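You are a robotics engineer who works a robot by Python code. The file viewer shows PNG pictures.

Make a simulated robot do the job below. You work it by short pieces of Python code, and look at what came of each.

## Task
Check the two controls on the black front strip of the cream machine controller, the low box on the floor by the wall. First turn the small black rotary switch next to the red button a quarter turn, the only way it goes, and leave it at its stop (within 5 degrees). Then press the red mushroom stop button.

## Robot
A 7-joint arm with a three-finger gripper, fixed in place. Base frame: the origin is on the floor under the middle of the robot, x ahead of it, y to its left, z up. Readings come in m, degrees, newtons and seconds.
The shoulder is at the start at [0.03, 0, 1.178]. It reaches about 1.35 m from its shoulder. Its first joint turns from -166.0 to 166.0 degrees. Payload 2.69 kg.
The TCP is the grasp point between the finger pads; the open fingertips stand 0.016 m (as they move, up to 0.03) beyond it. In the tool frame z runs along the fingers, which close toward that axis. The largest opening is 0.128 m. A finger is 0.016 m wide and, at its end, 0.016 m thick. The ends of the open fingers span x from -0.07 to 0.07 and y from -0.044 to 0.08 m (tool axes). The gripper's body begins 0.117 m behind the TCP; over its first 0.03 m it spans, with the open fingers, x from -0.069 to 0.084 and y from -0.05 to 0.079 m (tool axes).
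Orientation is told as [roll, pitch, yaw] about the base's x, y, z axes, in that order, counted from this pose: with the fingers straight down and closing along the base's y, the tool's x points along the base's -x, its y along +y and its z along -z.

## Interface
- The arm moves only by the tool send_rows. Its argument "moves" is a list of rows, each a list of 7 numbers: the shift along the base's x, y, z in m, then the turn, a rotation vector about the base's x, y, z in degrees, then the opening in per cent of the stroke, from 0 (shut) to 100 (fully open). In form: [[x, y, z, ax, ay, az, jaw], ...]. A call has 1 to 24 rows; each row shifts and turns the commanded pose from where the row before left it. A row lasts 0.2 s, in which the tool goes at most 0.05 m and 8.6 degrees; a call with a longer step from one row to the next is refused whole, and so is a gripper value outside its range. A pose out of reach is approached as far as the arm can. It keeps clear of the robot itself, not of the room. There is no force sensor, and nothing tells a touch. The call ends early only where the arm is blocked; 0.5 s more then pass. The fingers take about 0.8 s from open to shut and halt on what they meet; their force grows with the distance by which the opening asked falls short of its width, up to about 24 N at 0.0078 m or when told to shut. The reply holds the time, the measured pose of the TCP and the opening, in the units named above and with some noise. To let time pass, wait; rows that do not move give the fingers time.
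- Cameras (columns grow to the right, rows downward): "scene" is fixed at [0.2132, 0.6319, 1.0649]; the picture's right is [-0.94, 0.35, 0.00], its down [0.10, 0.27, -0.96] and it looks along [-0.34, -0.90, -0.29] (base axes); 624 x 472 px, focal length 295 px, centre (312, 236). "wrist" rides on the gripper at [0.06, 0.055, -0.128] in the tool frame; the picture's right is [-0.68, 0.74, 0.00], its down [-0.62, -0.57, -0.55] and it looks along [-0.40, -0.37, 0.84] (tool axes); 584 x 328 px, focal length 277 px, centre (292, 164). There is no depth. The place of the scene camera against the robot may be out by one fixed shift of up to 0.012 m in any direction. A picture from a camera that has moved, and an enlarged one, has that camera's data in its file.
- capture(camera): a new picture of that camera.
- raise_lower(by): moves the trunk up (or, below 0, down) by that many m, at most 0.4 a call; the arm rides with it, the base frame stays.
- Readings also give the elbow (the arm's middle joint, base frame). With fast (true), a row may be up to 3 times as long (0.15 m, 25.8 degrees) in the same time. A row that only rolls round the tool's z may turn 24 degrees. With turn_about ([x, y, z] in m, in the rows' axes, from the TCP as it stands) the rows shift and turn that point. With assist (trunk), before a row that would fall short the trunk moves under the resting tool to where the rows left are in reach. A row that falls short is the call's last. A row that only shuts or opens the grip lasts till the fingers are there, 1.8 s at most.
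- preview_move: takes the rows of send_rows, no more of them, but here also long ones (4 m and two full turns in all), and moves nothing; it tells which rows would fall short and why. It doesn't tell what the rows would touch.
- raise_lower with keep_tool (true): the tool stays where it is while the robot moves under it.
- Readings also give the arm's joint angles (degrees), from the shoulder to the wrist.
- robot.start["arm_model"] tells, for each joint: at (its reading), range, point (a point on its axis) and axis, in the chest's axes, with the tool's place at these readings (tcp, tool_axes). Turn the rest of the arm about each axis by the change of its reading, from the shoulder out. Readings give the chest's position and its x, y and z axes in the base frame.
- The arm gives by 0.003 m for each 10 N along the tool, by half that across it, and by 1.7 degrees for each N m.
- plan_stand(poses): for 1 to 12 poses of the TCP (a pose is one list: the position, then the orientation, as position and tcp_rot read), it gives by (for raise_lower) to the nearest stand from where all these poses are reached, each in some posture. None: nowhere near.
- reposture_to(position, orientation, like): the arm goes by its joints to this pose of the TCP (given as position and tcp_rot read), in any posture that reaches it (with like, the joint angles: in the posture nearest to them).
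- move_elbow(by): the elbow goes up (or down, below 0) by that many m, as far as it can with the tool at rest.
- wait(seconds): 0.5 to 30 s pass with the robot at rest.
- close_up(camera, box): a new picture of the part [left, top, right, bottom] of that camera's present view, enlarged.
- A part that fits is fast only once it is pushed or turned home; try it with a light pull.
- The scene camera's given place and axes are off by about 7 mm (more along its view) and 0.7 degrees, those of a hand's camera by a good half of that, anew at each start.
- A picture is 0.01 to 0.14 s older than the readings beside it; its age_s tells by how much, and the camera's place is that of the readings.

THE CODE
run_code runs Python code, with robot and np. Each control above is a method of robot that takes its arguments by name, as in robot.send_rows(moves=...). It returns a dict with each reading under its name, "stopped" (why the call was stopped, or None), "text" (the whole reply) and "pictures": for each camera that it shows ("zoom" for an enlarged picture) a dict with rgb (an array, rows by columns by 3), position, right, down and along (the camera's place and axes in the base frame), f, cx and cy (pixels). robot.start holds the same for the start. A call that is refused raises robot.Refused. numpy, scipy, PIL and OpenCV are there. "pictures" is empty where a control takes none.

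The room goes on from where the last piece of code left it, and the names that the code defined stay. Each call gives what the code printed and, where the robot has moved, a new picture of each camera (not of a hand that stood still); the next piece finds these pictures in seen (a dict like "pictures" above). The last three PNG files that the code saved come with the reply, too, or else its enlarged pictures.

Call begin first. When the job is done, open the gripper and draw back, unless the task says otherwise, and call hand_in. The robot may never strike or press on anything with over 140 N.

Request:
begin()

```text
The code runs in /workdir/runs/start0.
t: 0.0
position: [0.548, -0.4322, 0.622]
tcp_rot: [0.0, 0.0, 0.0]
finger_gap: 0.128
joint angles: [39.9, 44.1, 37.7, 79.7, 0.0, 18.4, -39.9]
elbow: [0.3914, -0.3013, 1.3715]
trunk travel left (down, up): [-0.125, 0.225]
chest position: [0.0009, 0.0001, 1.1778]
chest axes: [[1.0, 0.0001, -0.0001], [-0.0001, 1.0, 0.0001], [0.0001, -0.0001, 1.0]]
at 0 s; pictures: scene, wrist
```

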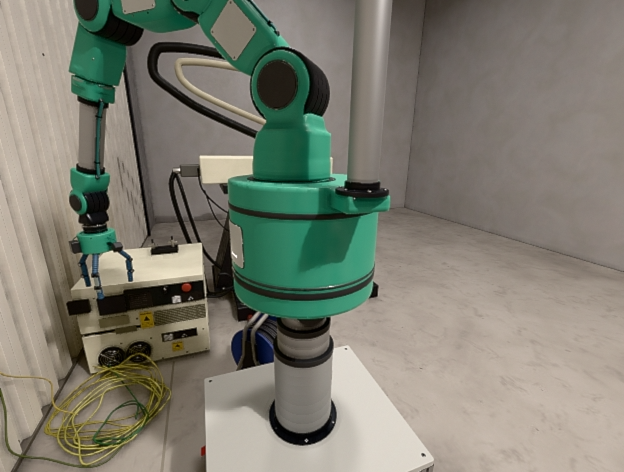

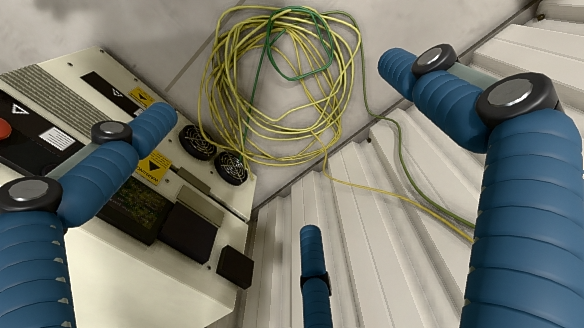

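```python
import json
s=robot.start
for k,v in s.items():
    if k!='pictures': print(k, v)
for k,p in s['pictures'].items():
    print(k,{a:(b if a!='rgb' else b.shape) for a,b in p.items()})
r=robot.close_up(camera='scene',box=[60,230,230,380])
r=robot.close_up(camera='scene',box=[140,270,210,320])
```

```text
stopped None
text t: 0.0
position: [0.548, -0.4322, 0.622]
tcp_rot: [0.0, 0.0, 0.0]
finger_gap: 0.128
joint angles: [39.9, 44.1, 37.7, 79.7, 0.0, 18.4, -39.9]
elbow: [0.3914, -0.3013, 1.3715]
trunk travel left (down, up): [-0.125, 0.225]
chest position: [0.0009, 0.0001, 1.1778]
chest axes: [[1.0, 0.0001, -0.0001], [-0.0001, 1.0, 0.0001], [0.0001, -0.0001, 1.0]]
t 0.0
position [0.548, -0.4322, 0.622]
tcp_rot [0.0, 0.0, 0.0]
finger_gap 0.128
joint angles [39.9, 44.1, 37.7, 79.7, 0.0, 18.4, -39.9]
elbow [0.3914, -0.3013, 1.3715]
trunk travel left (down, up) [-0.125, 0.225]
chest position [0.0009, 0.0001, 1.1778]
chest axes [[1.0, 0.0001, -0.0001], [-0.0001, 1.0, 0.0001], [0.0001, -0.0001, 1.0]]
arm_model {'at': [39.87, 44.06, 37.74, 79.75, -0.01, 18.45, -39.87], 'range': [[-164.0, 164.0], [-84.0, 118.0], [-26.0, 95.0], [2.0, 147.0], [-164.0, 164.0], [-115.0, 115.0], [-172.0, 172.0]], 'point': [[0.0299, 0.0001, -0.1777], [0.0299, 0.0001, 0.0003], [0.1769, -0.1228, 0.1983], [0.3912, -0.3018, 0.1931], [0.4635, -0.3622, 0.0529], [0.5476, -0.4324, -0.2753], [0.5476, -0.4324, -0.3453]], 'axis': [[0.0001, -0.0001, -1.0], [0.6411, 0.7675, 0.0], [0.6411, 0.7675, 0.0], [0.6411, 0.7675, 0.0], [0.243, -0.2029, -0.9486], [0.641, 0.7676, 0.0], [0.0001, -0.0001, -1.0]], 'slides': [False, False, False, False, False, False, False], 'tcp': [0.5476, -0.4324, -0.5553], 'tool_axes': [[-1.0, 0.0, -0.0001], [0.0, 1.0, -0.0001], [0.0001, -0.0001, -1.0]]}
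scene {'position': array([0.2132, 0.6319, 1.0649]), 'right': array([-0.9361,  0.3517,  0.    ]), 'down': array([ 0.1008,  0.2683, -0.958 ]), 'along': array([-0.337 , -0.8968, -0.2866]), 'f': 295.3, 'cx': 312.0, 'cy': 236.0, 'age_s': 0.106, 'rgb': (472, 624, 3)}
wrist {'position': array([ 0.489 , -0.3781,  0.7499]), 'right': array([ 6.758e-01,  7.370e-01, -6.000e-04]), 'down': array([ 0.6159, -0.5643,  0.5497]), 'along': array([ 0.4049, -0.3718, -0.8354]), 'f': 276.6, 'cx': 292.0, 'cy': 164.0, 'age_s': 0.032, 'rgb': (328, 584, 3)}
at 0 s; pictures: 002_zoom.png, 003_zoom.png
```

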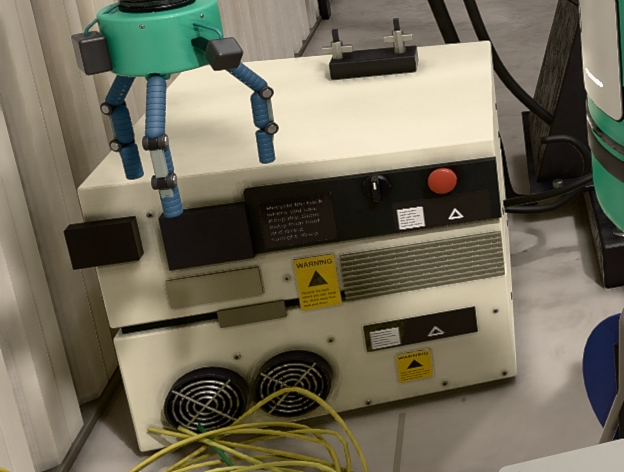

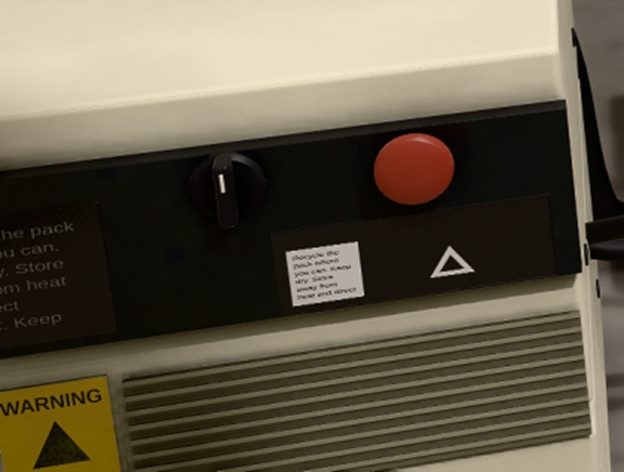

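```python
from scipy.spatial.transform import Rotation as Rot
from PIL import Image
import cv2
def ray(p,u,v):
    d=p['along']+p['right']*(u-p['cx'])/p['f']+p['down']*(v-p['cy'])/p['f']
    return np.array(p['position']),d/np.linalg.norm(d)
def tri(*rays):
    A=np.zeros((3,3));b=np.zeros(3)
    for o,d in rays:
        M=np.eye(3)-np.outer(d,d);A+=M;b+=M@o
    x=np.linalg.solve(A,b)
    return x,[float(np.linalg.norm(np.cross(x-o,d))) for o,d in rays]
def proj(p,X):
    d=np.array(X)-p['position'];z=d@p['along']
    return np.array([p['cx']+p['f']*(d@p['right'])/z,p['cy']+p['f']*(d@p['down'])/z])
def hit(r,n,c):
    o,d=r;n=np.array(n);t=(c-o@n)/(d@n);return o+t*d
S0=s['pictures']['scene'];W0=s['pictures']['wrist']
z1=robot.close_up(camera='scene',box=[60,230,230,380])['pictures']['zoom']
z2=robot.close_up(camera='wrist',box=[0,30,280,300])['pictures']['zoom']
print({a:(b if a!='rgb' else b.shape) for a,b in z1.items()})
print({a:(b if a!='rgb' else b.shape) for a,b in z2.items()})
print(tri(ray(S0,186.5,287),ray(W0,-2,130)))
print(tri(ray(S0,112,358),ray(W0,231,168)))
print(tri(ray(S0,139,352),ray(W0,197,142)))
print(hit(ray(z1,514,377),[0,0,1],0),hit(ray(z1,140,452),[0,0,1],0))
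```

```text
{'position': array([0.2132, 0.6319, 1.0649]), 'right': array([-0.9361,  0.3517,  0.    ]), 'down': array([ 0.1008,  0.2683, -0.958 ]), 'along': array([-0.337 , -0.8968, -0.2866]), 'f': 929.2, 'cx': 837.5, 'cy': 18.9, 'age_s': 0.106, 'rgb': (472, 624, 3)}
{'position': array([ 0.489 , -0.3781,  0.7499]), 'right': array([ 6.758e-01,  7.370e-01, -6.000e-04]), 'down': array([ 0.6159, -0.5643,  0.5497]), 'along': array([ 0.4049, -0.3718, -0.8354]), 'f': 336.1, 'cx': 354.7, 'cy': 162.8, 'age_s': 0.032, 'rgb': (328, 584, 3)}
(array([ 0.33199019, -0.80251045,  0.40752504]), [0.01025441085370908, 0.010254410853709138])
(array([ 0.68881264, -0.79530818,  0.11411282]), [0.003588186069953421, 0.0035881860699536372])
(array([ 0.57609182, -0.79907557,  0.1132426 ]), [0.002708898867577468, 0.0027088988675777535])
[ 0.2582595  -0.85526805  0.        ] [ 0.81261333 -0.87257674  0.        ]
at 0 s; pictures: 004_zoom.png, 005_zoom.png
```

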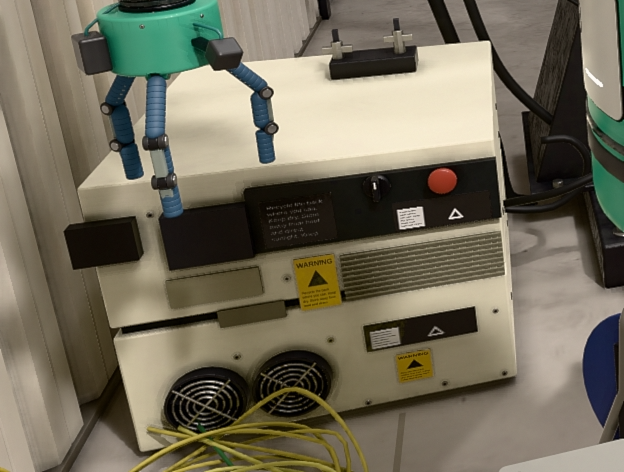

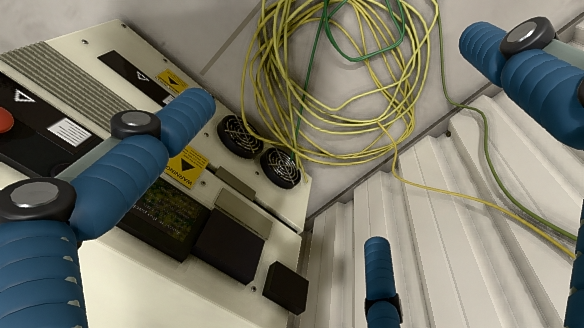

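```python
R0=np.diag([-1.,1,-1])
def R_of(rpy): return Rot.from_euler('xyz',rpy,degrees=True).as_matrix()@R0
def rpy_of(R): return Rot.from_matrix(R@R0.T).as_euler('xyz',degrees=True)
am=s['arm_model']
def fk(q,chest=np.array(s['chest position'])):
    T=np.eye(4);pts=[]
    for i in range(7):
        a=np.array(am['axis'][i]);a/=np.linalg.norm(a);p=np.array(am['point'][i])
        pts.append((T@np.r_[p,1])[:3]+chest)
        Rm=Rot.from_rotvec(a*np.radians(q[i]-am['at'][i])).as_matrix()
        M=np.eye(4);M[:3,:3]=Rm;M[:3,3]=p-Rm@p
        T=T@M
    return (T@np.r_[am['tcp'],1])[:3]+chest, T[:3,:3]@np.array(am['tool_axes']).T, np.array(pts)
from scipy.optimize import least_squares
lo=np.array(am['range'])[:,0];hi=np.array(am['range'])[:,1]
def ik(P,R,q0,chest=np.array(s['chest position'])):
    def f(q):
        p,r,_=fk(q,chest)
        return np.r_[(p-P)*100,Rot.from_matrix(r@R.T).as_rotvec()*30,(q-q0)*1e-3]
    o=least_squares(f,np.clip(q0,lo+.1,hi-.1),bounds=(lo,hi));return o.x,np.linalg.norm(o.fun[:6])
def Rface(roll):
    # tool z = -y; roll about tool z, 0 -> tool x = -X, tool y = down
    return R_of([-90,0,0])@Rot.from_euler('z',roll,degrees=True).as_matrix()
np.set_printoptions(precision=4,suppress=True)
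q0=np.array(s['joint angles'])
for dz in [0,-0.1]:
  for roll in [0,90,-90,180]:
    for y in [-0.65,-0.81]:
        q,e=ik(np.array([0.42,y,0.41]),Rface(roll),q0,np.array(s['chest position'])+[0,0,dz])
        print(dz,roll,y,q.round(0),round(e,3),Rface(roll)[:,0].round(1))
print(robot.plan_stand(poses=[[0.42,-0.81,0.41,*rpy_of(Rface(0))],[0.33,-0.81,0.41,*rpy_of(Rface(0))],[0.42,-0.65,0.41,*rpy_of(Rface(0))]])['text'])
robot.close_up(camera='scene',box=[150,280,460,472])
```

```text
0 0 -0.65 [  44.   96.   45.   29. -133.   84.   83.] 0.001 [-1.  0.  0.]
0 0 -0.81 [  54.  110.   18.   32.   38.  -74. -102.] 0.001 [-1.  0.  0.]
0 90 -0.65 [ 44.  98.  38.  37.  47. -85.  -5.] 0.0 [-0.  0. -1.]
0 90 -0.81 [ 54. 109.  23.  27.  38. -73. -13.] 0.0 [-0.  0. -1.]
0 -90 -0.65 [  44.   98.   37.   38. -133.   86.   -5.] 0.0 [-0. -0.  1.]
0 -90 -0.81 [  54.  109.   23.   27. -142.   73.  -13.] 0.001 [-0. -0.  1.]
0 180 -0.65 [ 44.  96.  47.  28.  47. -83.  83.] 0.0 [ 1.  0. -0.]
0 180 -0.81 [ 54. 108.  28.  21.  39. -72.  76.] 0.0 [ 1.  0. -0.]
-0.1 0 -0.65 [  44.   78.   56.   39. -133.   86.   85.] 0.001 [-1.  0.  0.]
-0.1 0 -0.81 [ 54.  91.  31.  44.  37. -78. -99.] 0.0 [-1.  0.  0.]
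-0.1 90 -0.65 [ 44.  80.  49.  47.  47. -87.  -3.] 0.0 [-0.  0. -1.]
-0.1 90 -0.81 [ 54.  89.  37.  38.  37. -77. -10.] 0.0 [-0.  0. -1.]
-0.1 -90 -0.65 [  44.   81.   46.   49. -134.   88.   -2.] 0.0 [-0. -0.  1.]
-0.1 -90 -0.81 [  54.   89.   36.   39. -143.   77.  -10.] 0.0 [-0. -0.  1.]
-0.1 180 -0.65 [ 44.  77.  59.  37.  47. -85.  85.] 0.0 [ 1.  0. -0.]
-0.1 180 -0.81 [ 54.  87.  44.  31.  38. -75.  79.] 0.0 [ 1.  0. -0.]
by: -0.1
at 0 s; pictures: scene, wrist, 007_zoom.png
```

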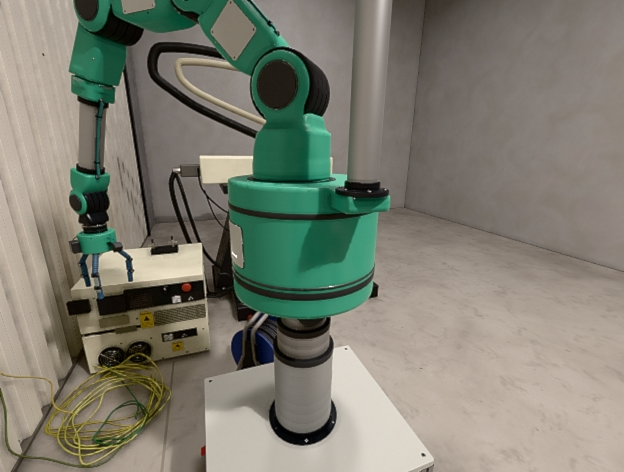

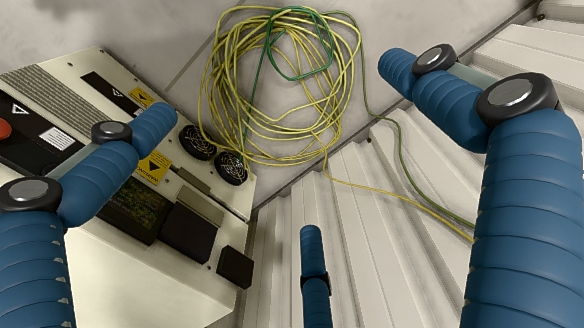

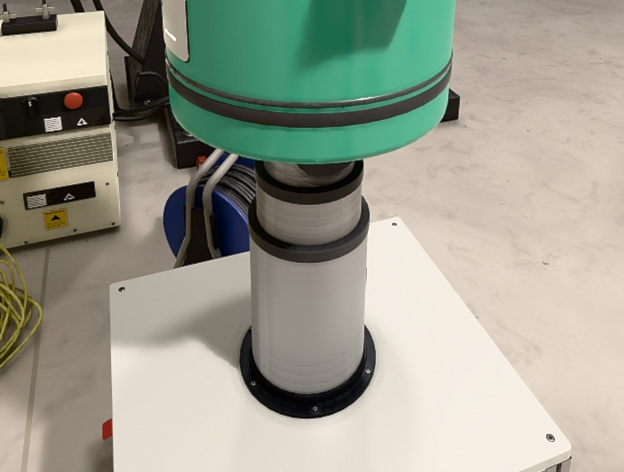

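```python
cur={'P':np.array(s['position']),'R':R_of(s['tcp_rot']),'jaw':100.}
def rows_to(P,R,jaw=None,step=0.03,astep=6,P0=None,Ra=None):
    P0=cur['P'] if P0 is None else P0; Ra=cur['R'] if Ra is None else Ra
    jaw=cur['jaw'] if jaw is None else jaw
    d=np.array(P)-P0; rv=Rot.from_matrix(R@Ra.T).as_rotvec(degrees=True)
    n=int(max(1,np.ceil(np.linalg.norm(d)/step-1e-6),np.ceil(np.linalg.norm(rv)/astep-1e-6)))
    return [[*map(float,d/n),*map(float,rv/n),float(jaw)] for _ in range(n)]
def show(r):
    print('t',r['t'],'pos',r['position'],'rot',r['tcp_rot'],'gap',r['finger_gap'],'q',r['joint angles'],'stop',r['stopped'])
last=s
def go(P=None,R=None,jaw=None,step=0.03,astep=6,quiet=False):
    global last
    P=cur['P'] if P is None else np.array(P,float); R=cur['R'] if R is None else R
    rows=rows_to(P,R,jaw,step,astep)
    for i in range(0,len(rows),24):
        r=robot.send_rows(moves=rows[i:i+24]); last=r
        if r['stopped']:
            print('STOPPED',r['text']); cur['P']=np.array(r['position']);cur['R']=R_of(r['tcp_rot']);cur['jaw']=rows[0][6];return r
    cur['P']=P.copy();cur['R']=R.copy();cur['jaw']=rows[0][6]
    if not quiet: show(r)
    return r
r=robot.raise_lower(by=-0.1,keep_tool=True);print(r['text'])
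chest=np.array(r['chest position'])
Pv=np.array([0.42,-0.62,0.45]);Rv=Rface(-90)
rows=rows_to(Pv,Rv);print(len(rows))
print(robot.preview_move(moves=rows)['text'])
q=np.array(r['joint angles']);P=cur['P'].copy();R=cur['R'].copy()
for row in rows:
    P=P+row[:3];R=Rot.from_rotvec(row[3:6],degrees=True).as_matrix()@R
    q,e=ik(P,R,q,chest);print(q.round(0),round(e,2),fk(q,chest)[2][5].round(2))
```

```text
t: 3.3
position: [0.5474, -0.4319, 0.6235]
tcp_rot: [0.0, 0.0, 0.0]
finger_gap: 0.128
joint angles: [39.9, 38.5, 39.5, 81.0, 0.0, 21.0, -39.9]
elbow: [0.3762, -0.2889, 1.3646]
out of reach, approached as far as the arm can: row 1
trunk travel left (down, up): [-0.081, 0.269]
chest position: [0.0007, 0.0007, 1.1328]
chest axes: [[1.0, 0.0001, -0.0001], [-0.0001, 1.0, 0.0001], [0.0001, -0.0001, 1.0]]
20
every row is in reach
[ 39.  39.  41.  79. -13.  22. -30.] 0.0 [ 0.56 -0.42  0.89]
[ 38.  39.  43.  76. -25.  24. -22.] 0.0 [ 0.57 -0.42  0.88]
[ 37.  39.  46.  74. -35.  26. -15.] 0.0 [ 0.57 -0.41  0.87]
[ 36.  40.  48.  71. -44.  29. -10.] 0.0 [ 0.58 -0.4   0.85]
[ 35.  40.  51.  68. -51.  32.  -6.] 0.0 [ 0.58 -0.39  0.83]
[ 34.  41.  52.  66. -58.  35.  -2.] 0.0 [ 0.59 -0.38  0.81]
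[ 33.  43.  54.  64. -64.  38.   0.] 0.0 [ 0.59 -0.37  0.79]
[ 33.  44.  55.  62. -70.  42.   2.] 0.0 [ 0.59 -0.36  0.77]
[ 32.  46.  56.  60. -76.  45.   4.] 0.0 [ 0.58 -0.35  0.75]
[ 32.  48.  57.  58. -81.  49.   5.] 0.0 [ 0.58 -0.34  0.72]
[ 32.  51.  58.  56. -86.  52.   6.] 0.0 [ 0.57 -0.33  0.7 ]
[ 32.  53.  59.  55. -91.  56.   6.] 0.0 [ 0.56 -0.33  0.67]
[ 32.  56.  59.  53. -95.  60.   6.] 0.0 [ 0.55 -0.32  0.64]
[  32.   59.   59.   51. -100.   64.    6.] 0.0 [ 0.54 -0.32  0.61]
[  33.   62.   59.   49. -105.   68.    5.] 0.0 [ 0.52 -0.32  0.59]
[  34.   65.   59.   47. -109.   72.    4.] 0.0 [ 0.5  -0.32  0.56]
[  35.   69.   59.   45. -114.   76.    3.] 0.0 [ 0.48 -0.32  0.53]
[  37.   72.   59.   43. -120.   80.    1.] 0.0 [ 0.46 -0.33  0.5 ]
[  39.   76.   58.   41. -125.   83.   -1.] 0.0 [ 0.44 -0.33  0.48]
[  41.   79.   57.   39. -131.   87.   -4.] 0.0 [ 0.42 -0.34  0.45]
at 3 s; pictures: scene, wrist
```

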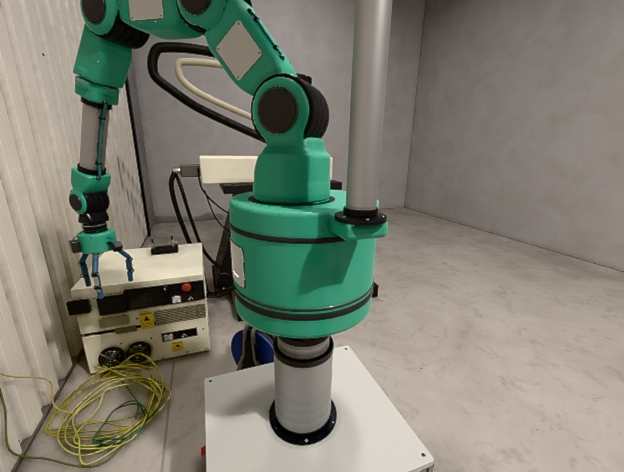

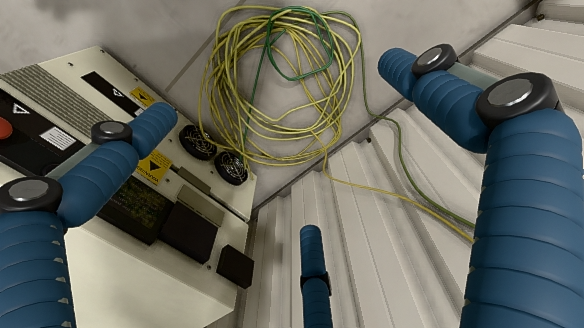

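```python
r=robot.raise_lower(by=-0.04);print(r['text'])
cur['P']=np.array(r['position']);cur['R']=R_of(r['tcp_rot'])
r=go(Pv,Rv);print(r['text'])
```

```text
t: 4.5
position: [0.5476, -0.4317, 0.5839]
tcp_rot: [0.0, 0.0, 0.0]
finger_gap: 0.128
joint angles: [39.9, 38.5, 39.9, 80.7, 0.0, 21.0, -39.9]
elbow: [0.3776, -0.2906, 1.3259]
trunk travel left (down, up): [-0.041, 0.309]
chest position: [0.0009, 0.0007, 1.0946]
chest axes: [[1.0, 0.0001, -0.0002], [-0.0001, 1.0, 0.0001], [0.0002, -0.0001, 1.0]]
t 8.8 pos [0.4203, -0.6209, 0.4495] rot [-84.0, 89.8, 5.9] gap 0.128 q [41.0, 74.1, 57.3, 45.0, -130.6, 87.6, -2.6] stop None
t: 8.8
position: [0.4203, -0.6209, 0.4495]
tcp_rot: [-84.0, 89.8, 5.9]
finger_gap: 0.128
joint angles: [41.0, 74.1, 57.3, 45.0, -130.6, 87.6, -2.6]
elbow: [0.3656, -0.2903, 0.9554]
joints allow a turn about the tool's z of: [180.0, -170.0]
trunk travel left (down, up): [-0.041, 0.309]
chest position: [0.0007, 0.0008, 1.0945]
chest axes: [[1.0, 0.0001, 0.0], [-0.0001, 1.0, 0.0], [0.0, 0.0, 1.0]]
at 9 s; pictures: scene, wrist
```

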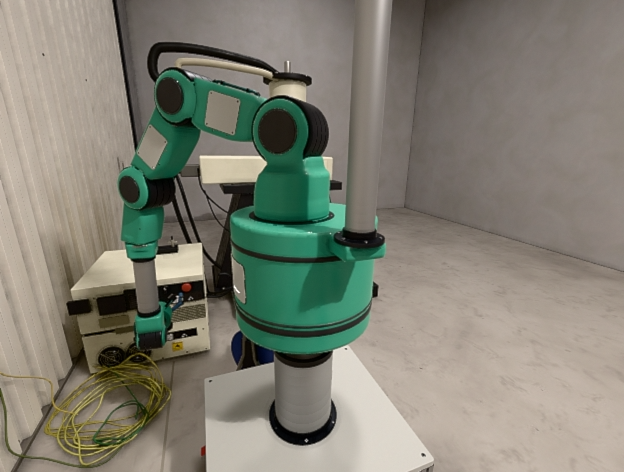

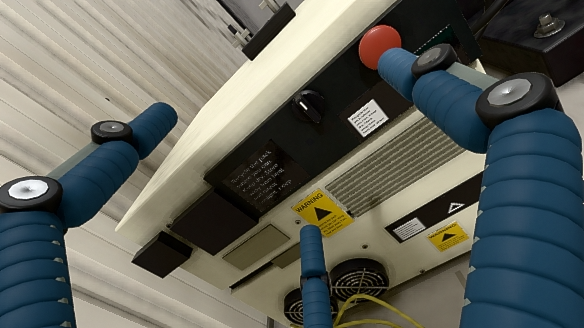

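```python
def cu(box,cam='wrist'): return robot.close_up(camera=cam,box=box)['pictures']['zoom']
def save(p,name,gamma=1.0):
    a=(255*(p['rgb']/255.)**gamma).astype(np.uint8);Image.fromarray(a).save(name)
A=seen['wrist']
A1=cu([250,10,430,150]);A2=cu([270,80,350,130])
save(A1,'a1.png',0.6);save(A2,'a2.png',0.5)
print(tri(ray(S0,186.5,287),ray(A,380,46)))
print(tri(ray(z1,375,185),ray(A,308,105)))
```

```text
(array([ 0.3291, -0.8651,  0.3858]), [0.002516747547690425, 0.0025167475476902696])
(array([ 0.4337, -0.8499,  0.3967]), [0.009055516462480524, 0.009055516462480416])
at 9 s; pictures: a1.png, a2.png
```

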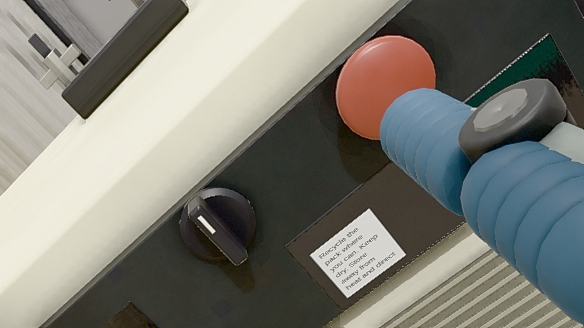

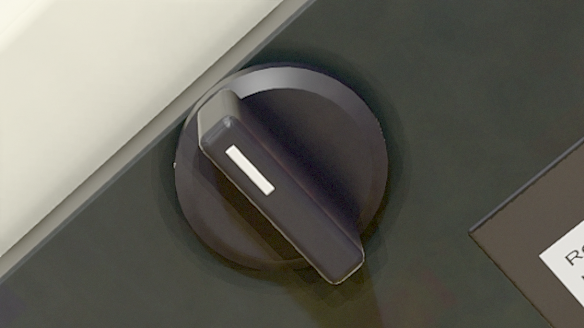

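```python
def around(X,w=90,cam='wrist'):
    p=robot.capture(camera=cam)['pictures'][cam];u,v=proj(p,X);H,W=p['rgb'].shape[:2]
    h=w*H/W
    l=min(max(u-w/2,0),W-w);t=min(max(v-h/2,0),H-h)
    return p,cu([int(l),int(t),int(l+w),int(t+h)],cam)
K=np.array([0.434,-0.855,0.392])
go([0.53,-0.70,0.42]);robot.wait(seconds=0.5)
B,B2=around(K,100);save(B,'b.png',0.7);save(B2,'b2.png',0.5)
```

```text
t 10.3 pos [0.5302, -0.7005, 0.4219] rot [-114.2, 89.6, -24.7] gap 0.128 q [40.0, 88.3, 42.0, 31.9, -128.2, 78.9, -13.7] stop None
at 11 s; pictures: scene, wrist, b.png, b2.png
```

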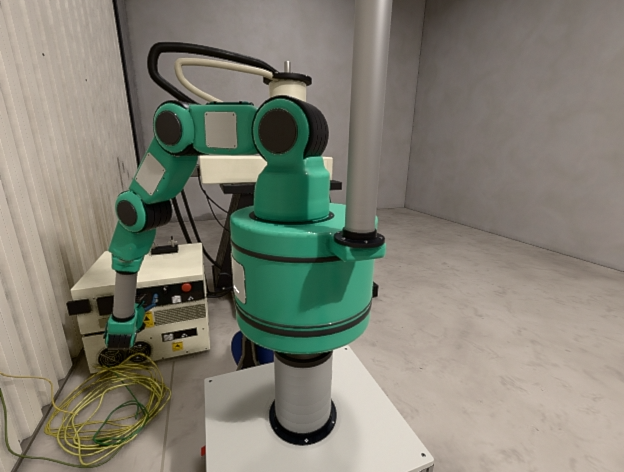

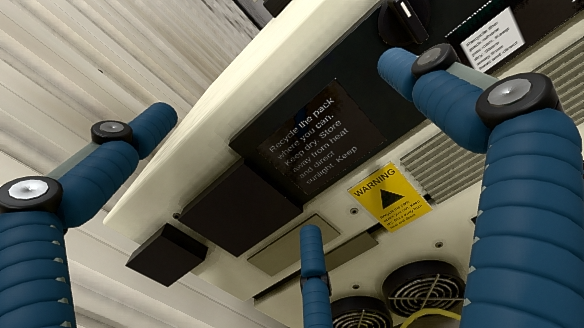

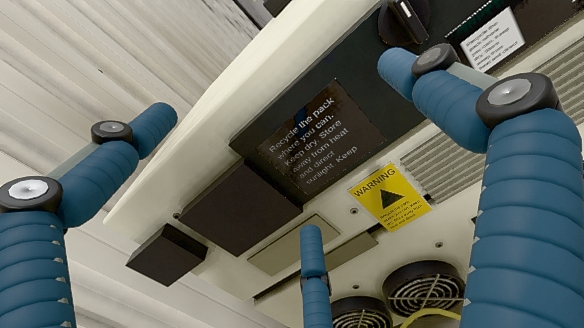

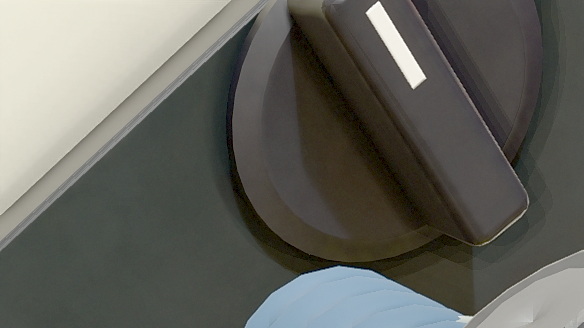

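```python
go([0.40,-0.72,0.34]);robot.wait(seconds=0.5)
C,C2=around(K,100);save(C,'c.png',0.7);save(C2,'c2.png',0.5)
```

```text
t 12.3 pos [0.4003, -0.7213, 0.3386] rot [-97.5, 89.7, -7.7] gap 0.128 q [50.0, 96.8, 41.8, 28.9, -139.1, 80.5, -7.9] stop None
at 13 s; pictures: scene, wrist, c.png, c2.png
```

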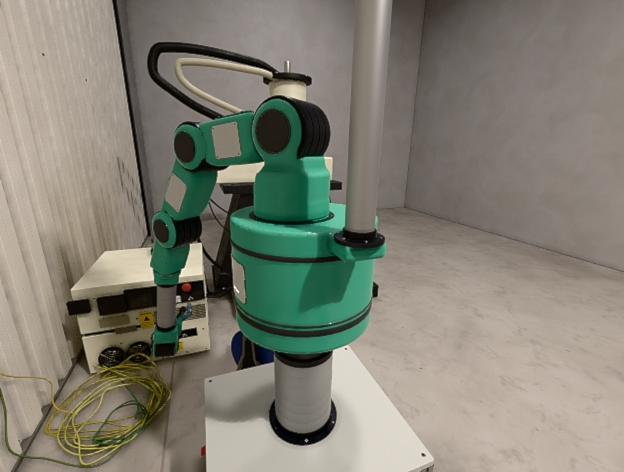

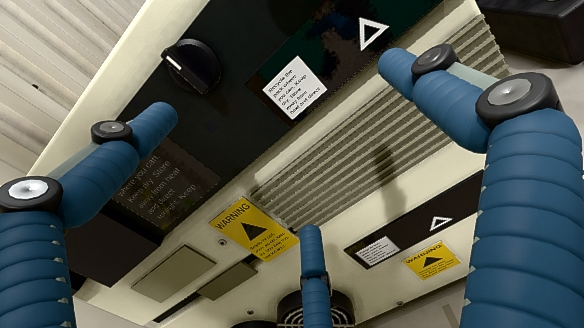

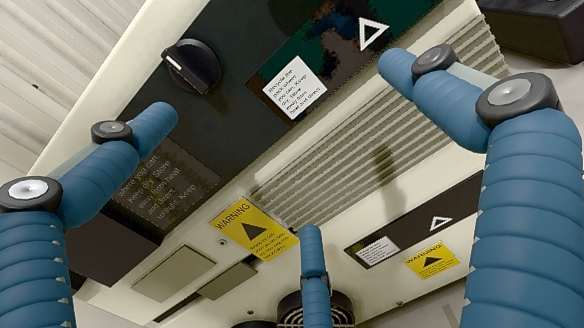

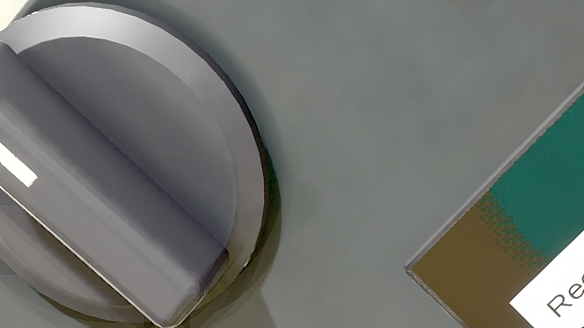

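```python
C3=cu([140,25,240,105]);save(C3,'c3.png',0.5)
print('mark low',tri(ray(A2,269,191),ray(B2,419,84),ray(C2,32,181)))
print('mark up',tri(ray(A2,231,148),ray(B2,373,6)))
# white label corners
print('lab',tri(ray(A1,310,254),ray(B,461,45),ray(C,262,89)))
print('lab',tri(ray(A1,369,208),ray(B,508,7),ray(C,297,55)))
print('lab',tri(ray(A1,406,254),ray(B,524,42),ray(C,327,89)))
print('lab',tri(ray(A1,346,298),ray(B,480,76),ray(C,293,120)))
print('warn',tri(ray(A,292,208),ray(B,348,192),ray(C,208,222)))
print('warn',tri(ray(A,319,188),ray(B,392,161),ray(C,239,194)))
print('warn',tri(ray(A,353,220),ray(B,431,207),ray(C,299,241)))
print('warn2',tri(ray(A,428,236),ray(C,403,261)),tri(ray(A,455,222),ray(C,441,240)))
```

```text
mark low (array([ 0.4306, -0.7775,  0.4133]), [0.0006520260525389079, 0.0009718024388991141, 0.0003948304887255574])
mark up (array([ 0.4303, -0.7776,  0.4234]), [0.0009619171084968131, 0.0009619171084968607])
lab (array([ 0.4073, -0.7978,  0.3641]), [0.00043004815556051964, 0.00028580285976872706, 0.0002100066438823445])
lab (array([ 0.3717, -0.7989,  0.3642]), [0.0009137544666887421, 0.0010062947191148528, 0.00021477572946473664])
lab (array([ 0.3713, -0.7993,  0.3311]), [0.0011620594170994997, 0.0019519240890037536, 0.0008345537824542748])
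lab (array([ 0.4072, -0.797 ,  0.3311]), [0.0007779750280679845, 0.0013525849098633901, 0.001106866074126862])
warn (array([ 0.557 , -0.8059,  0.301 ]), [0.0014294507257717219, 0.0007501720342834678, 0.0008657726540464572])
warn (array([ 0.5012, -0.8026,  0.3053]), [0.0016794335542729914, 0.0007968255422500838, 0.0009776777778594684])
warn (array([ 0.5038, -0.8064,  0.2164]), [0.00042474210146458736, 0.0029096302254571203, 0.0026246717546517225])
warn2 (array([ 0.4341, -0.7981,  0.1134]), [0.0003053987774054957, 0.0003053987774054428]) (array([ 0.3914, -0.8291,  0.0735]), [5.845846801261388e-05, 5.8458468012608074e-05])
at 13 s; pictures: c3.png
```

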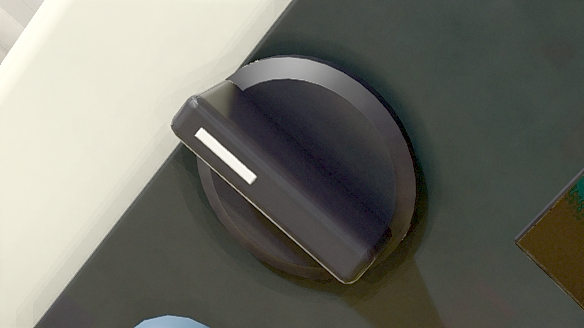

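```python
K=np.array([0.4305,-0.7775,0.409])
go([0.4305,-0.70,0.409]);robot.wait(seconds=0.5)
D,D2=around(K,90);save(D2,'d2.png',0.5)
F={}
for j in [50,25,10,0]:
    r=go(jaw=j);r=robot.wait(seconds=0.6);print(j,r['finger_gap'])
    F[j]=robot.capture(camera='wrist')['pictures']['wrist']
im=np.vstack([np.hstack([F[50]['rgb'],F[25]['rgb']]),np.hstack([F[10]['rgb'],F[0]['rgb']])]);Image.fromarray(im).save('f.png')
save(D,'d.png',0.8)
```

```text
t 13.9 pos [0.431, -0.6991, 0.4102] rot [-43.2, 89.7, 46.7] gap 0.128 q [46.3, 84.2, 48.2, 37.5, -135.6, 82.5, -6.8] stop None
t 15.5 pos [0.4312, -0.6993, 0.4101] rot [-71.7, 89.8, 18.2] gap 0.0639 q [46.2, 84.4, 48.1, 37.4, -135.5, 82.6, -6.9] stop None
50 0.0639
t 16.9 pos [0.4312, -0.6994, 0.4097] rot [-68.8, 89.8, 20.9] gap 0.0319 q [46.2, 84.4, 48.1, 37.3, -135.5, 82.6, -6.9] stop None
25 0.0319
t 18.3 pos [0.4312, -0.6994, 0.4103] rot [-66.3, 89.8, 23.4] gap 0.0127 q [46.2, 84.3, 48.1, 37.4, -135.5, 82.6, -6.9] stop None
10 0.0127
t 19.7 pos [0.4313, -0.6994, 0.4099] rot [-63.4, 89.8, 26.4] gap 0.0024 q [46.2, 84.4, 48.1, 37.4, -135.5, 82.6, -6.9] stop None
0 0.0024
at 20 s; pictures: scene, wrist, d2.png, f.png, d.png
```

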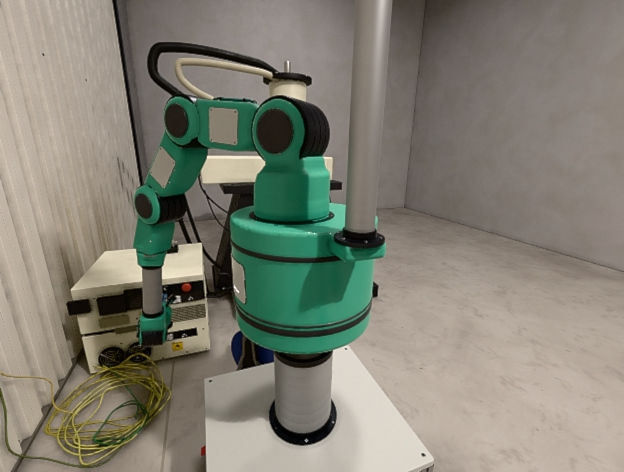

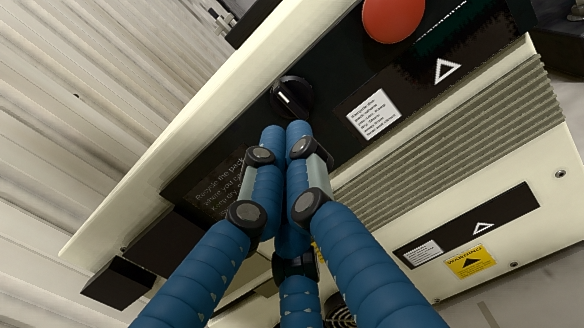

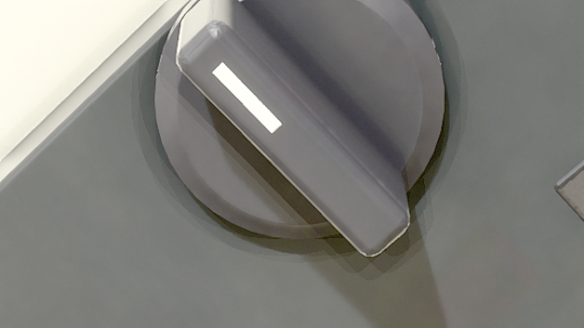

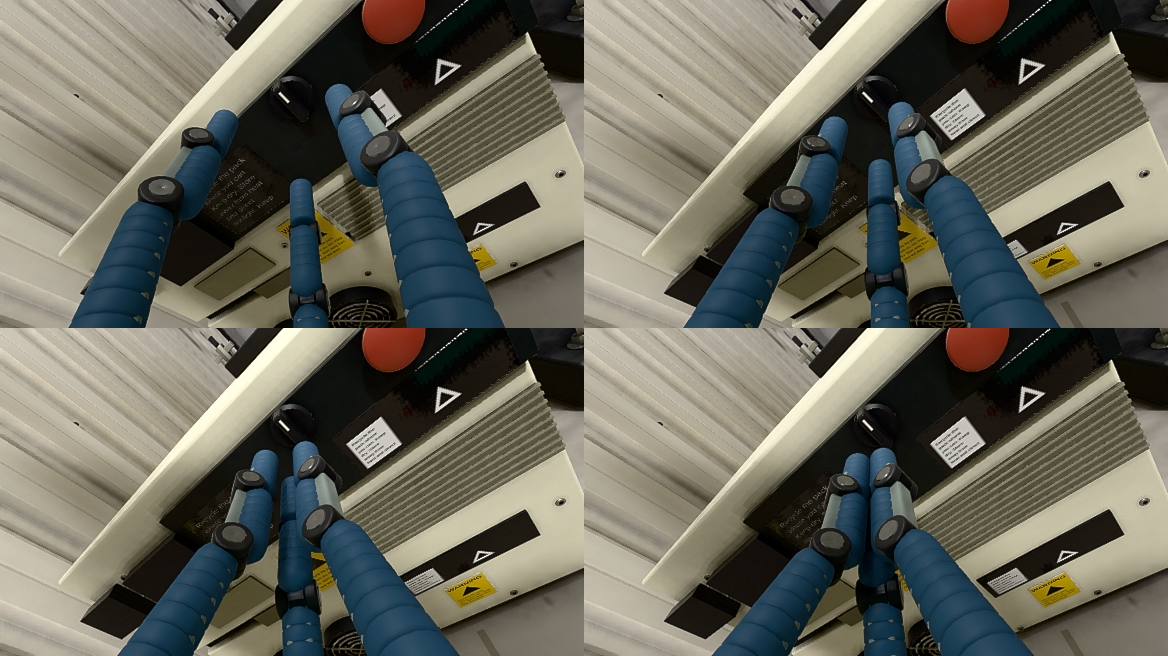

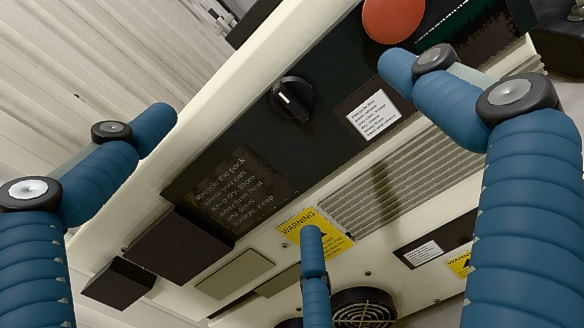

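```python
def toolframe(r): return np.array(r['position']),R_of(r['tcp_rot'])
Z={}
for j in [0,15,35]:
    r=go(jaw=j,quiet=True);r=robot.wait(seconds=0.6)
    Z[j]=(cu([210,75,370,215]),r)
    print(j,r['finger_gap'])
Image.fromarray(np.vstack([Z[j][0]['rgb'] for j in Z])).save('z.png')
def mark(p,thr=200):
    g=p['rgb'].min(2);n,lab,st,ce=cv2.connectedComponentsWithStats((g>thr).astype(np.uint8))
    u,v=proj(p,[0.4305,-0.7775,0.418])
    c=[i for i in range(1,n) if st[i,4]>30]
    i=min(c,key=lambda i:np.hypot(ce[i,0]-u,ce[i,1]-v));return ce[i]+0.5,st[i]
ms=[]
for p in [A2,B2,C3,D2]:
    m,st=mark(p);print(m,st);ms.append(ray(p,*m))
print(tri(*ms))
# panel features
sift=cv2.SIFT_create()
def feats(p):
    g=cv2.cvtColor(cv2.resize(p['rgb'],None,fx=2,fy=2,interpolation=cv2.INTER_CUBIC),cv2.COLOR_RGB2GRAY)
    k,d=sift.detectAndCompute(g,None);return np.array([x.pt for x in k])/2+0.25,d
views=[A,B,C,D];fs=[feats(p) for p in views];pts=[]
for i in range(4):
  for j in range(i+1,4):
    for m,n in cv2.BFMatcher().knnMatch(fs[i][1],fs[j][1],k=2):
        if m.distance<0.75*n.distance:
            X,e=tri(ray(views[i],*fs[i][0][m.queryIdx]),ray(views[j],*fs[j][0][m.trainIdx]))
            if e[0]<0.0008 and -0.83<X[1]<-0.77: pts.append([*X,i,j])
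pts=np.array(pts);print(len(pts))
import matplotlib;matplotlib.use('Agg');import matplotlib.pyplot as plt
fig,ax=plt.subplots(1,2,figsize=(12,5));ax[0].scatter(pts[:,0],pts[:,1],c=pts[:,2],s=8);sc=ax[1].scatter(pts[:,0],pts[:,2],c=pts[:,1],s=8,cmap='jet',vmin=-.815,vmax=-.79);plt.colorbar(sc);plt.savefig('pl.png')
```

```text
0 0.0024
15 0.0193
35 0.0452
[249.8019 169.3075] [227 146  46  48 265]
[396.2328  43.858 ] [ 367    2   58   85 1310]
[225.3706 155.2581] [195 128  61  55 649]
[246.8302  97.566 ] [ 213   63   68   70 1166]
(array([ 0.4301, -0.7779,  0.4185]), [0.0010241780035678077, 0.0008611694222071567, 0.0009276041808481885, 0.0013855410268182912])
212
Traceback (most recent call last):
  File "code11", line 31, in <module>
    import matplotlib;matplotlib.use('Agg');import matplotlib.pyplot as plt
    ^^^^^^^^^^^^^^^^^
ModuleNotFoundError: No module named 'matplotlib'
at 24 s; pictures: scene, wrist, z.png
```

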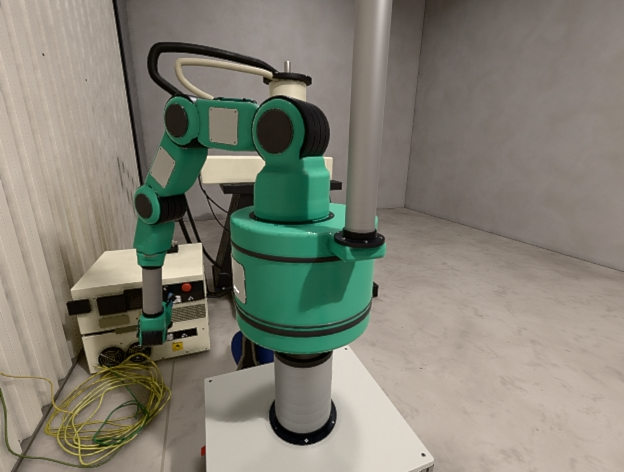

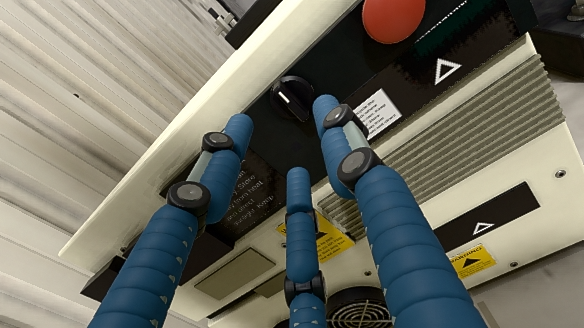

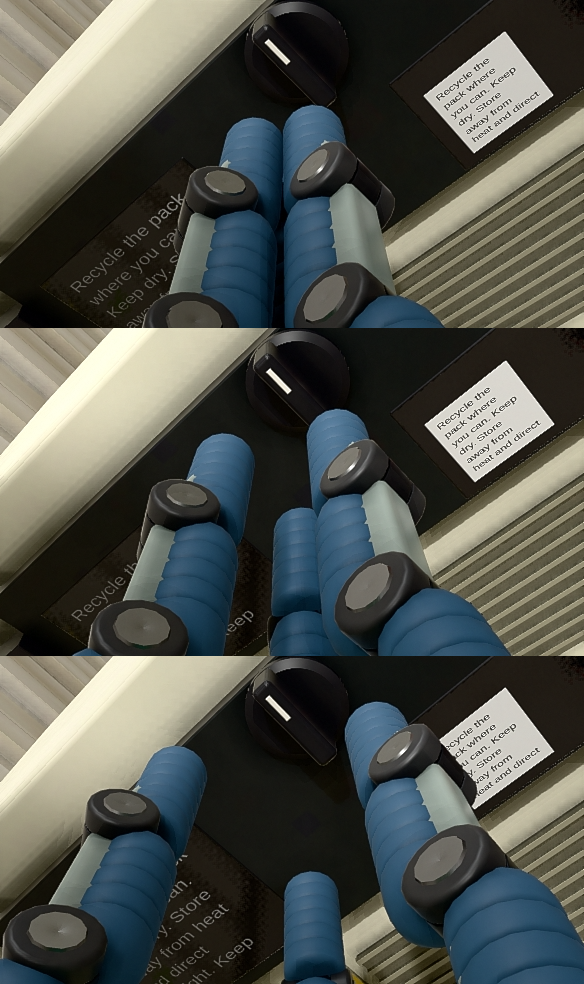

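```python
go(jaw=100,quiet=True);robot.wait(seconds=0.5)
LAB=np.array([0.3893,-0.798,0.3476]);MK=np.array([0.4301,-0.7779,0.4185])
cal=[]
def grab():
    r=robot.wait(seconds=0.7)
    p=robot.capture(camera='wrist')['pictures']['wrist'];out={'p':p,'r':r}
    for n,X,w in [('lab',LAB,150),('mk',MK,110)]:
        u,v=proj(p,X);H,W=p['rgb'].shape[:2];h=w*H/W
        if 10<u<W-10 and 10<v<H-10:
            l=min(max(u-w/2,0),W-w);t=min(max(v-h/2,0),H-h)
            out[n]=cu([int(l),int(t),int(l+w),int(t+h)])
    cal.append(out)
def tilt(ax,az): return Rot.from_euler('xz',[ax,az],degrees=True).as_matrix()
for P,roll,ax,az in [([0.43,-0.70,0.409],-90,0,0),([0.42,-0.70,0.40],-45,0,0),([0.42,-0.70,0.39],0,0,0),([0.42,-0.70,0.39],45,0,0),([0.42,-0.70,0.39],-135,0,0),([0.42,-0.70,0.39],-180,0,0),([0.42,-0.70,0.39],-225,0,0),([0.42,-0.69,0.42],-135,20,0),([0.45,-0.69,0.40],-90,0,-20),([0.39,-0.69,0.40],-90,0,15)]:
    if roll==-135 and ax==0: go(P,Rface(-45),quiet=True,astep=8)
    go(P,tilt(ax,az)@Rface(roll),astep=8);grab()
ims=[cv2.resize(c['p']['rgb'],(438,246)) for c in cal]+[np.zeros((246,438,3),np.uint8)]*2
Image.fromarray(np.vstack([np.hstack(ims[i:i+3]) for i in range(0,12,3)])).save('cal.png')
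```

```text
t 26.4 pos [0.4301, -0.6994, 0.41] rot [-49.6, 89.8, 40.2] gap 0.1282 q [46.3, 84.4, 48.1, 37.4, -135.6, 82.6, -6.9] stop None
t 28.7 pos [0.4194, -0.7006, 0.3996] rot [-90.1, 44.8, -0.2] gap 0.1282 q [47.2, 85.1, 52.7, 30.5, -136.6, 81.6, 37.2] stop None
t 31.1 pos [0.4193, -0.7007, 0.3894] rot [-90.1, -0.3, 0.0] gap 0.1282 q [47.1, 86.0, 56.0, 24.3, -136.2, 80.1, 80.9] stop None
t 33.3 pos [0.4192, -0.7011, 0.3895] rot [-89.9, -45.1, 0.1] gap 0.1282 q [47.3, 85.8, 60.8, 17.4, -136.3, 78.3, 124.2] stop None
t 39.6 pos [0.4173, -0.7001, 0.388] rot [89.9, 45.0, 180.0] gap 0.1282 q [47.2, 90.2, 41.3, 39.9, -136.8, 83.8, -51.0] stop None
t 42.0 pos [0.4198, -0.6998, 0.3899] rot [90.0, -0.1, 180.0] gap 0.1282 q [47.2, 91.6, 36.8, 44.3, -136.9, 84.6, -95.0] stop None
t 44.2 pos [0.4202, -0.7001, 0.3879] rot [90.0, -45.4, 180.0] gap 0.1282 q [47.1, 93.2, 32.5, 48.0, -136.9, 85.4, -139.5] stop None
t 47.7 pos [0.4191, -0.6901, 0.4197] rot [62.4, 41.7, 160.5] gap 0.1282 q [47.6, 73.2, 46.3, 54.7, -135.6, 65.5, -49.3] stop None
t 50.3 pos [0.4504, -0.6909, 0.3987] rot [-102.6, 89.9, -32.8] gap 0.1282 q [39.7, 97.5, 34.6, 27.0, -108.3, 83.2, -19.8] stop None
t 52.4 pos [0.391, -0.6897, 0.3987] rot [-88.3, 89.8, 16.3] gap 0.1282 q [55.5, 85.2, 51.8, 39.2, -160.2, 86.4, -1.1] stop None
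at 53 s; pictures: scene, wrist, cal.png
```

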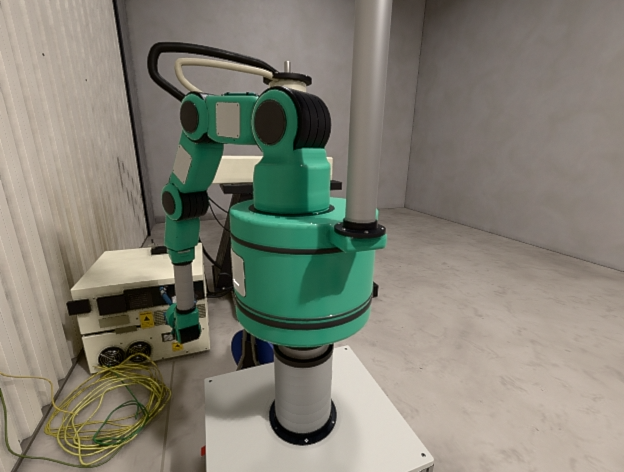

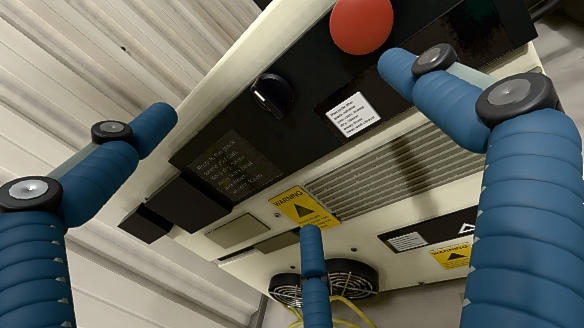

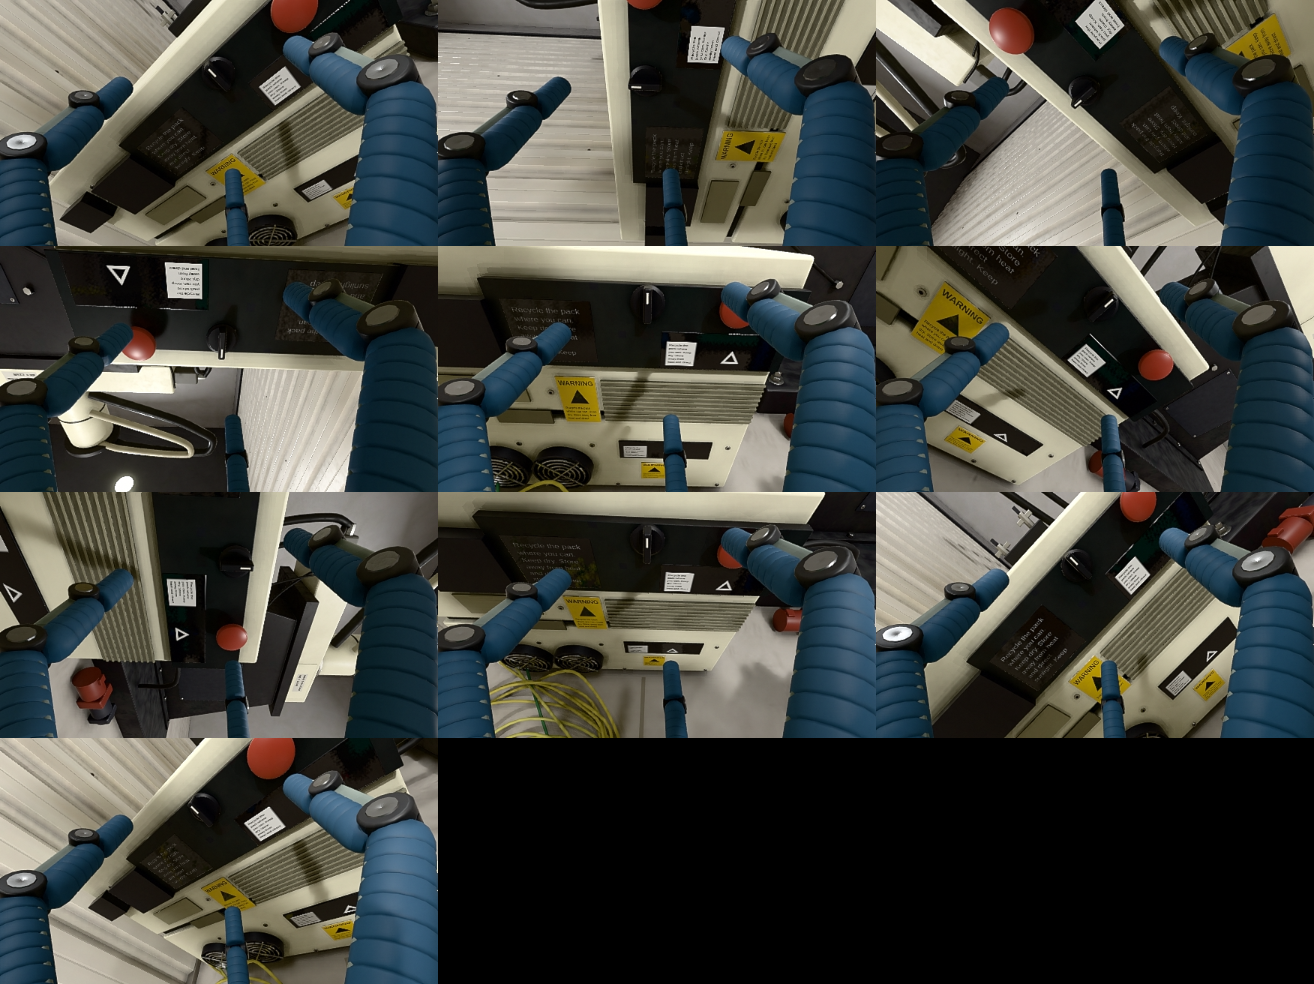

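```python
LC=np.array([[0.4073,-0.7978,0.3641],[0.3717,-0.7989,0.3642],[0.3713,-0.7993,0.3311],[0.4072,-0.797,0.3311]])
def labcorners(p):
    g=p['rgb'].min(2);u,v=proj(p,LAB)
    t=np.percentile(g[max(0,int(v)-30):int(v)+30,max(0,int(u)-30):int(u)+30],80)*0.6
    m=(g>t).astype(np.uint8)
    cs,_=cv2.findContours(m,cv2.RETR_EXTERNAL,cv2.CHAIN_APPROX_NONE)
    cs=[c for c in cs if cv2.pointPolygonTest(c,(float(u),float(v)),False)>0]
    if not cs: return None
    h=cv2.convexHull(cs[0]);a=cv2.approxPolyDP(h,8,True)[:,0].astype(float)
    if len(a)!=4: return None
    c=cs[0][:,0].astype(float);L=[]
    for i in range(4):
        p0,p1=a[i],a[(i+1)%4];d=(p1-p0)/np.linalg.norm(p1-p0);n=np.array([-d[1],d[0]])
        tt=(c-p0)@d/np.linalg.norm(p1-p0);sel=(abs((c-p0)@n)<4)&(tt>.1)&(tt<.9)
        l=cv2.fitLine(c[sel].astype(np.float32),cv2.DIST_HUBER,0,.01,.01)[:,0];L.append(np.cross([l[2],l[3],1],[l[2]+l[0],l[3]+l[1],1]))
    co=np.array([np.cross(L[i-1],L[i]) for i in range(4)]);co=co[:,:2]/co[:,2:]+0.5
    return np.array([co[np.argmin(np.linalg.norm(co-proj(p,X),axis=1))] for X in LC])
obs=[]
for i,c in enumerate(cal):
    if 'mk' in c:
        m,st=mark(c['mk'],150);obs.append((c['mk'],0,m));print(i,(m-proj(c['mk'],MK)).round(1),st[4],end=' ')
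    if 'lab' in c:
        co=labcorners(c['lab'])
        if co is not None:
            for k in range(4): obs.append((c['lab'],k+1,co[k]))
            print((co-[proj(c['lab'],X) for X in LC]).round(0).ravel(),end='')
    print()
for p in [A2,B2,C3,D2]: obs.append((p,0,mark(p)[0]))
def corr(p,x):
    M=np.array([p['right'],p['down'],p['along']]).T
    M2=M@Rot.from_rotvec(x[3:6]).as_matrix()
    q=dict(p);q['position']=p['position']+M@x[:3];q['right'],q['down'],q['along']=M2.T;return q
def res(x):
    X=x[6:].reshape(-1,3)
    return np.r_[np.concatenate([(proj(corr(p,x),X[k])-m)/p['f']*277 for p,k,m in obs]),x[:3]/0.004*0.4,x[3:6]/0.007*0.4]
o=least_squares(res,np.r_[np.zeros(6),MK,LC.ravel()],loss='soft_l1',x_scale=0.001)
xc=o.x[:6];print(xc[:3],np.degrees(xc[3:]));print(o.x[6:].reshape(-1,3));print(np.sqrt(np.mean(o.fun**2)),abs(o.fun).max())
print(np.sqrt(np.diag(np.linalg.inv(o.jac.T@o.jac)))*0.5)
```

```text
0 [ 4.1 -9.1] 757 [ 5. -7.  8. -7.  7. -5.  4. -8.]
1 [-21.2 -11.9] 687 [-14. -12. -15. -14. -14. -12. -15. -13.]
2 [-34.5  -9.6] 585 
3 [-40.1  16.4] 555 [-34.  15. -35.  16. -36.  19. -35.  17.]
4 [11.2 18.5] 867 [ 9. 11. 10. 13.  8. 13.  8.  9.]
5 [-3.8 28.7] 835 [ 1. 18.  1. 19.  1. 18.  2. 15.]
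6 [-21.6  41.5] 736 [-11.  30. -11.  30. -10.  29.  -8.  29.]
7 [15.6 17.5] 813 [10. 11. 10. 14.  8. 13.  9.  8.]
8 [ 1.8 -2.1] 675 [ 2. -3.  3. -3.  2. -2. -0. -4.]
9 [ 4.4 -0.4] 619 [ 5. -2.  7. -1.  5.  1.  5. -3.]
[ 0.0034  0.0004 -0.0016] [ 0.6102 -0.2907  0.4138]
[[ 0.4259 -0.7786  0.4187]
 [ 0.4027 -0.7986  0.3641]
 [ 0.3667 -0.7986  0.3639]
 [ 0.3669 -0.7988  0.3308]
 [ 0.4029 -0.7988  0.331 ]]
0.5550592085359569 1.7150847049997506
[0.0008 0.001  0.0007 0.0038 0.0032 0.0032 0.0002 0.0005 0.0002 0.0002
 0.0006 0.0002 0.0002 0.0006 0.0003 0.0003 0.0006 0.0003 0.0003 0.0006
 0.0003]
at 53 s; pictures: none, as the robot has not moved
```

```python
def ortho(p,y,cx=0.426,cz=0.409,half=0.03,n=360,gamma=0.55,grid=True,cal_=True):
    q=corr(p,xc) if cal_ else p
    t=(np.arange(n)+.5)/n*2*half-half
    X,Zz=np.meshgrid(cx-t,cz-t);Pw=np.stack([X,np.full_like(X,y),Zz],-1)-q['position']
    z=Pw@q['along'];u=q['cx']+q['f']*(Pw@q['right'])/z-.5;v=q['cy']+q['f']*(Pw@q['down'])/z-.5
    im=cv2.remap(p['rgb'],u.astype(np.float32),v.astype(np.float32),cv2.INTER_CUBIC)
    im=(255*(im/255.)**gamma).astype(np.uint8)
    if grid:
        for k in np.arange(-half,half+1e-6,0.01):
            a=int((k+half)/(2*half)*n)
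            for b in range(0,n,6):
                if a<n: im[a,b]=im[b,a]=(0,255,0) if abs(k)>1e-6 else (255,0,0)
    return im
ids=[0,3,4,6]
Image.fromarray(np.vstack([np.hstack([ortho(cal[i]['mk'],y) for i in ids]) for y in [-0.7786,-0.793,-0.799]])).save('o.png')
Image.fromarray(np.vstack([np.hstack([ortho(cal[i]['p'],y,0.335,0.409,0.04) for i in [2,5,6,9]]) for y in [-0.775,-0.785]])).save('o2.png')
```

```text
at 53 s; pictures: o.png, o2.png
```

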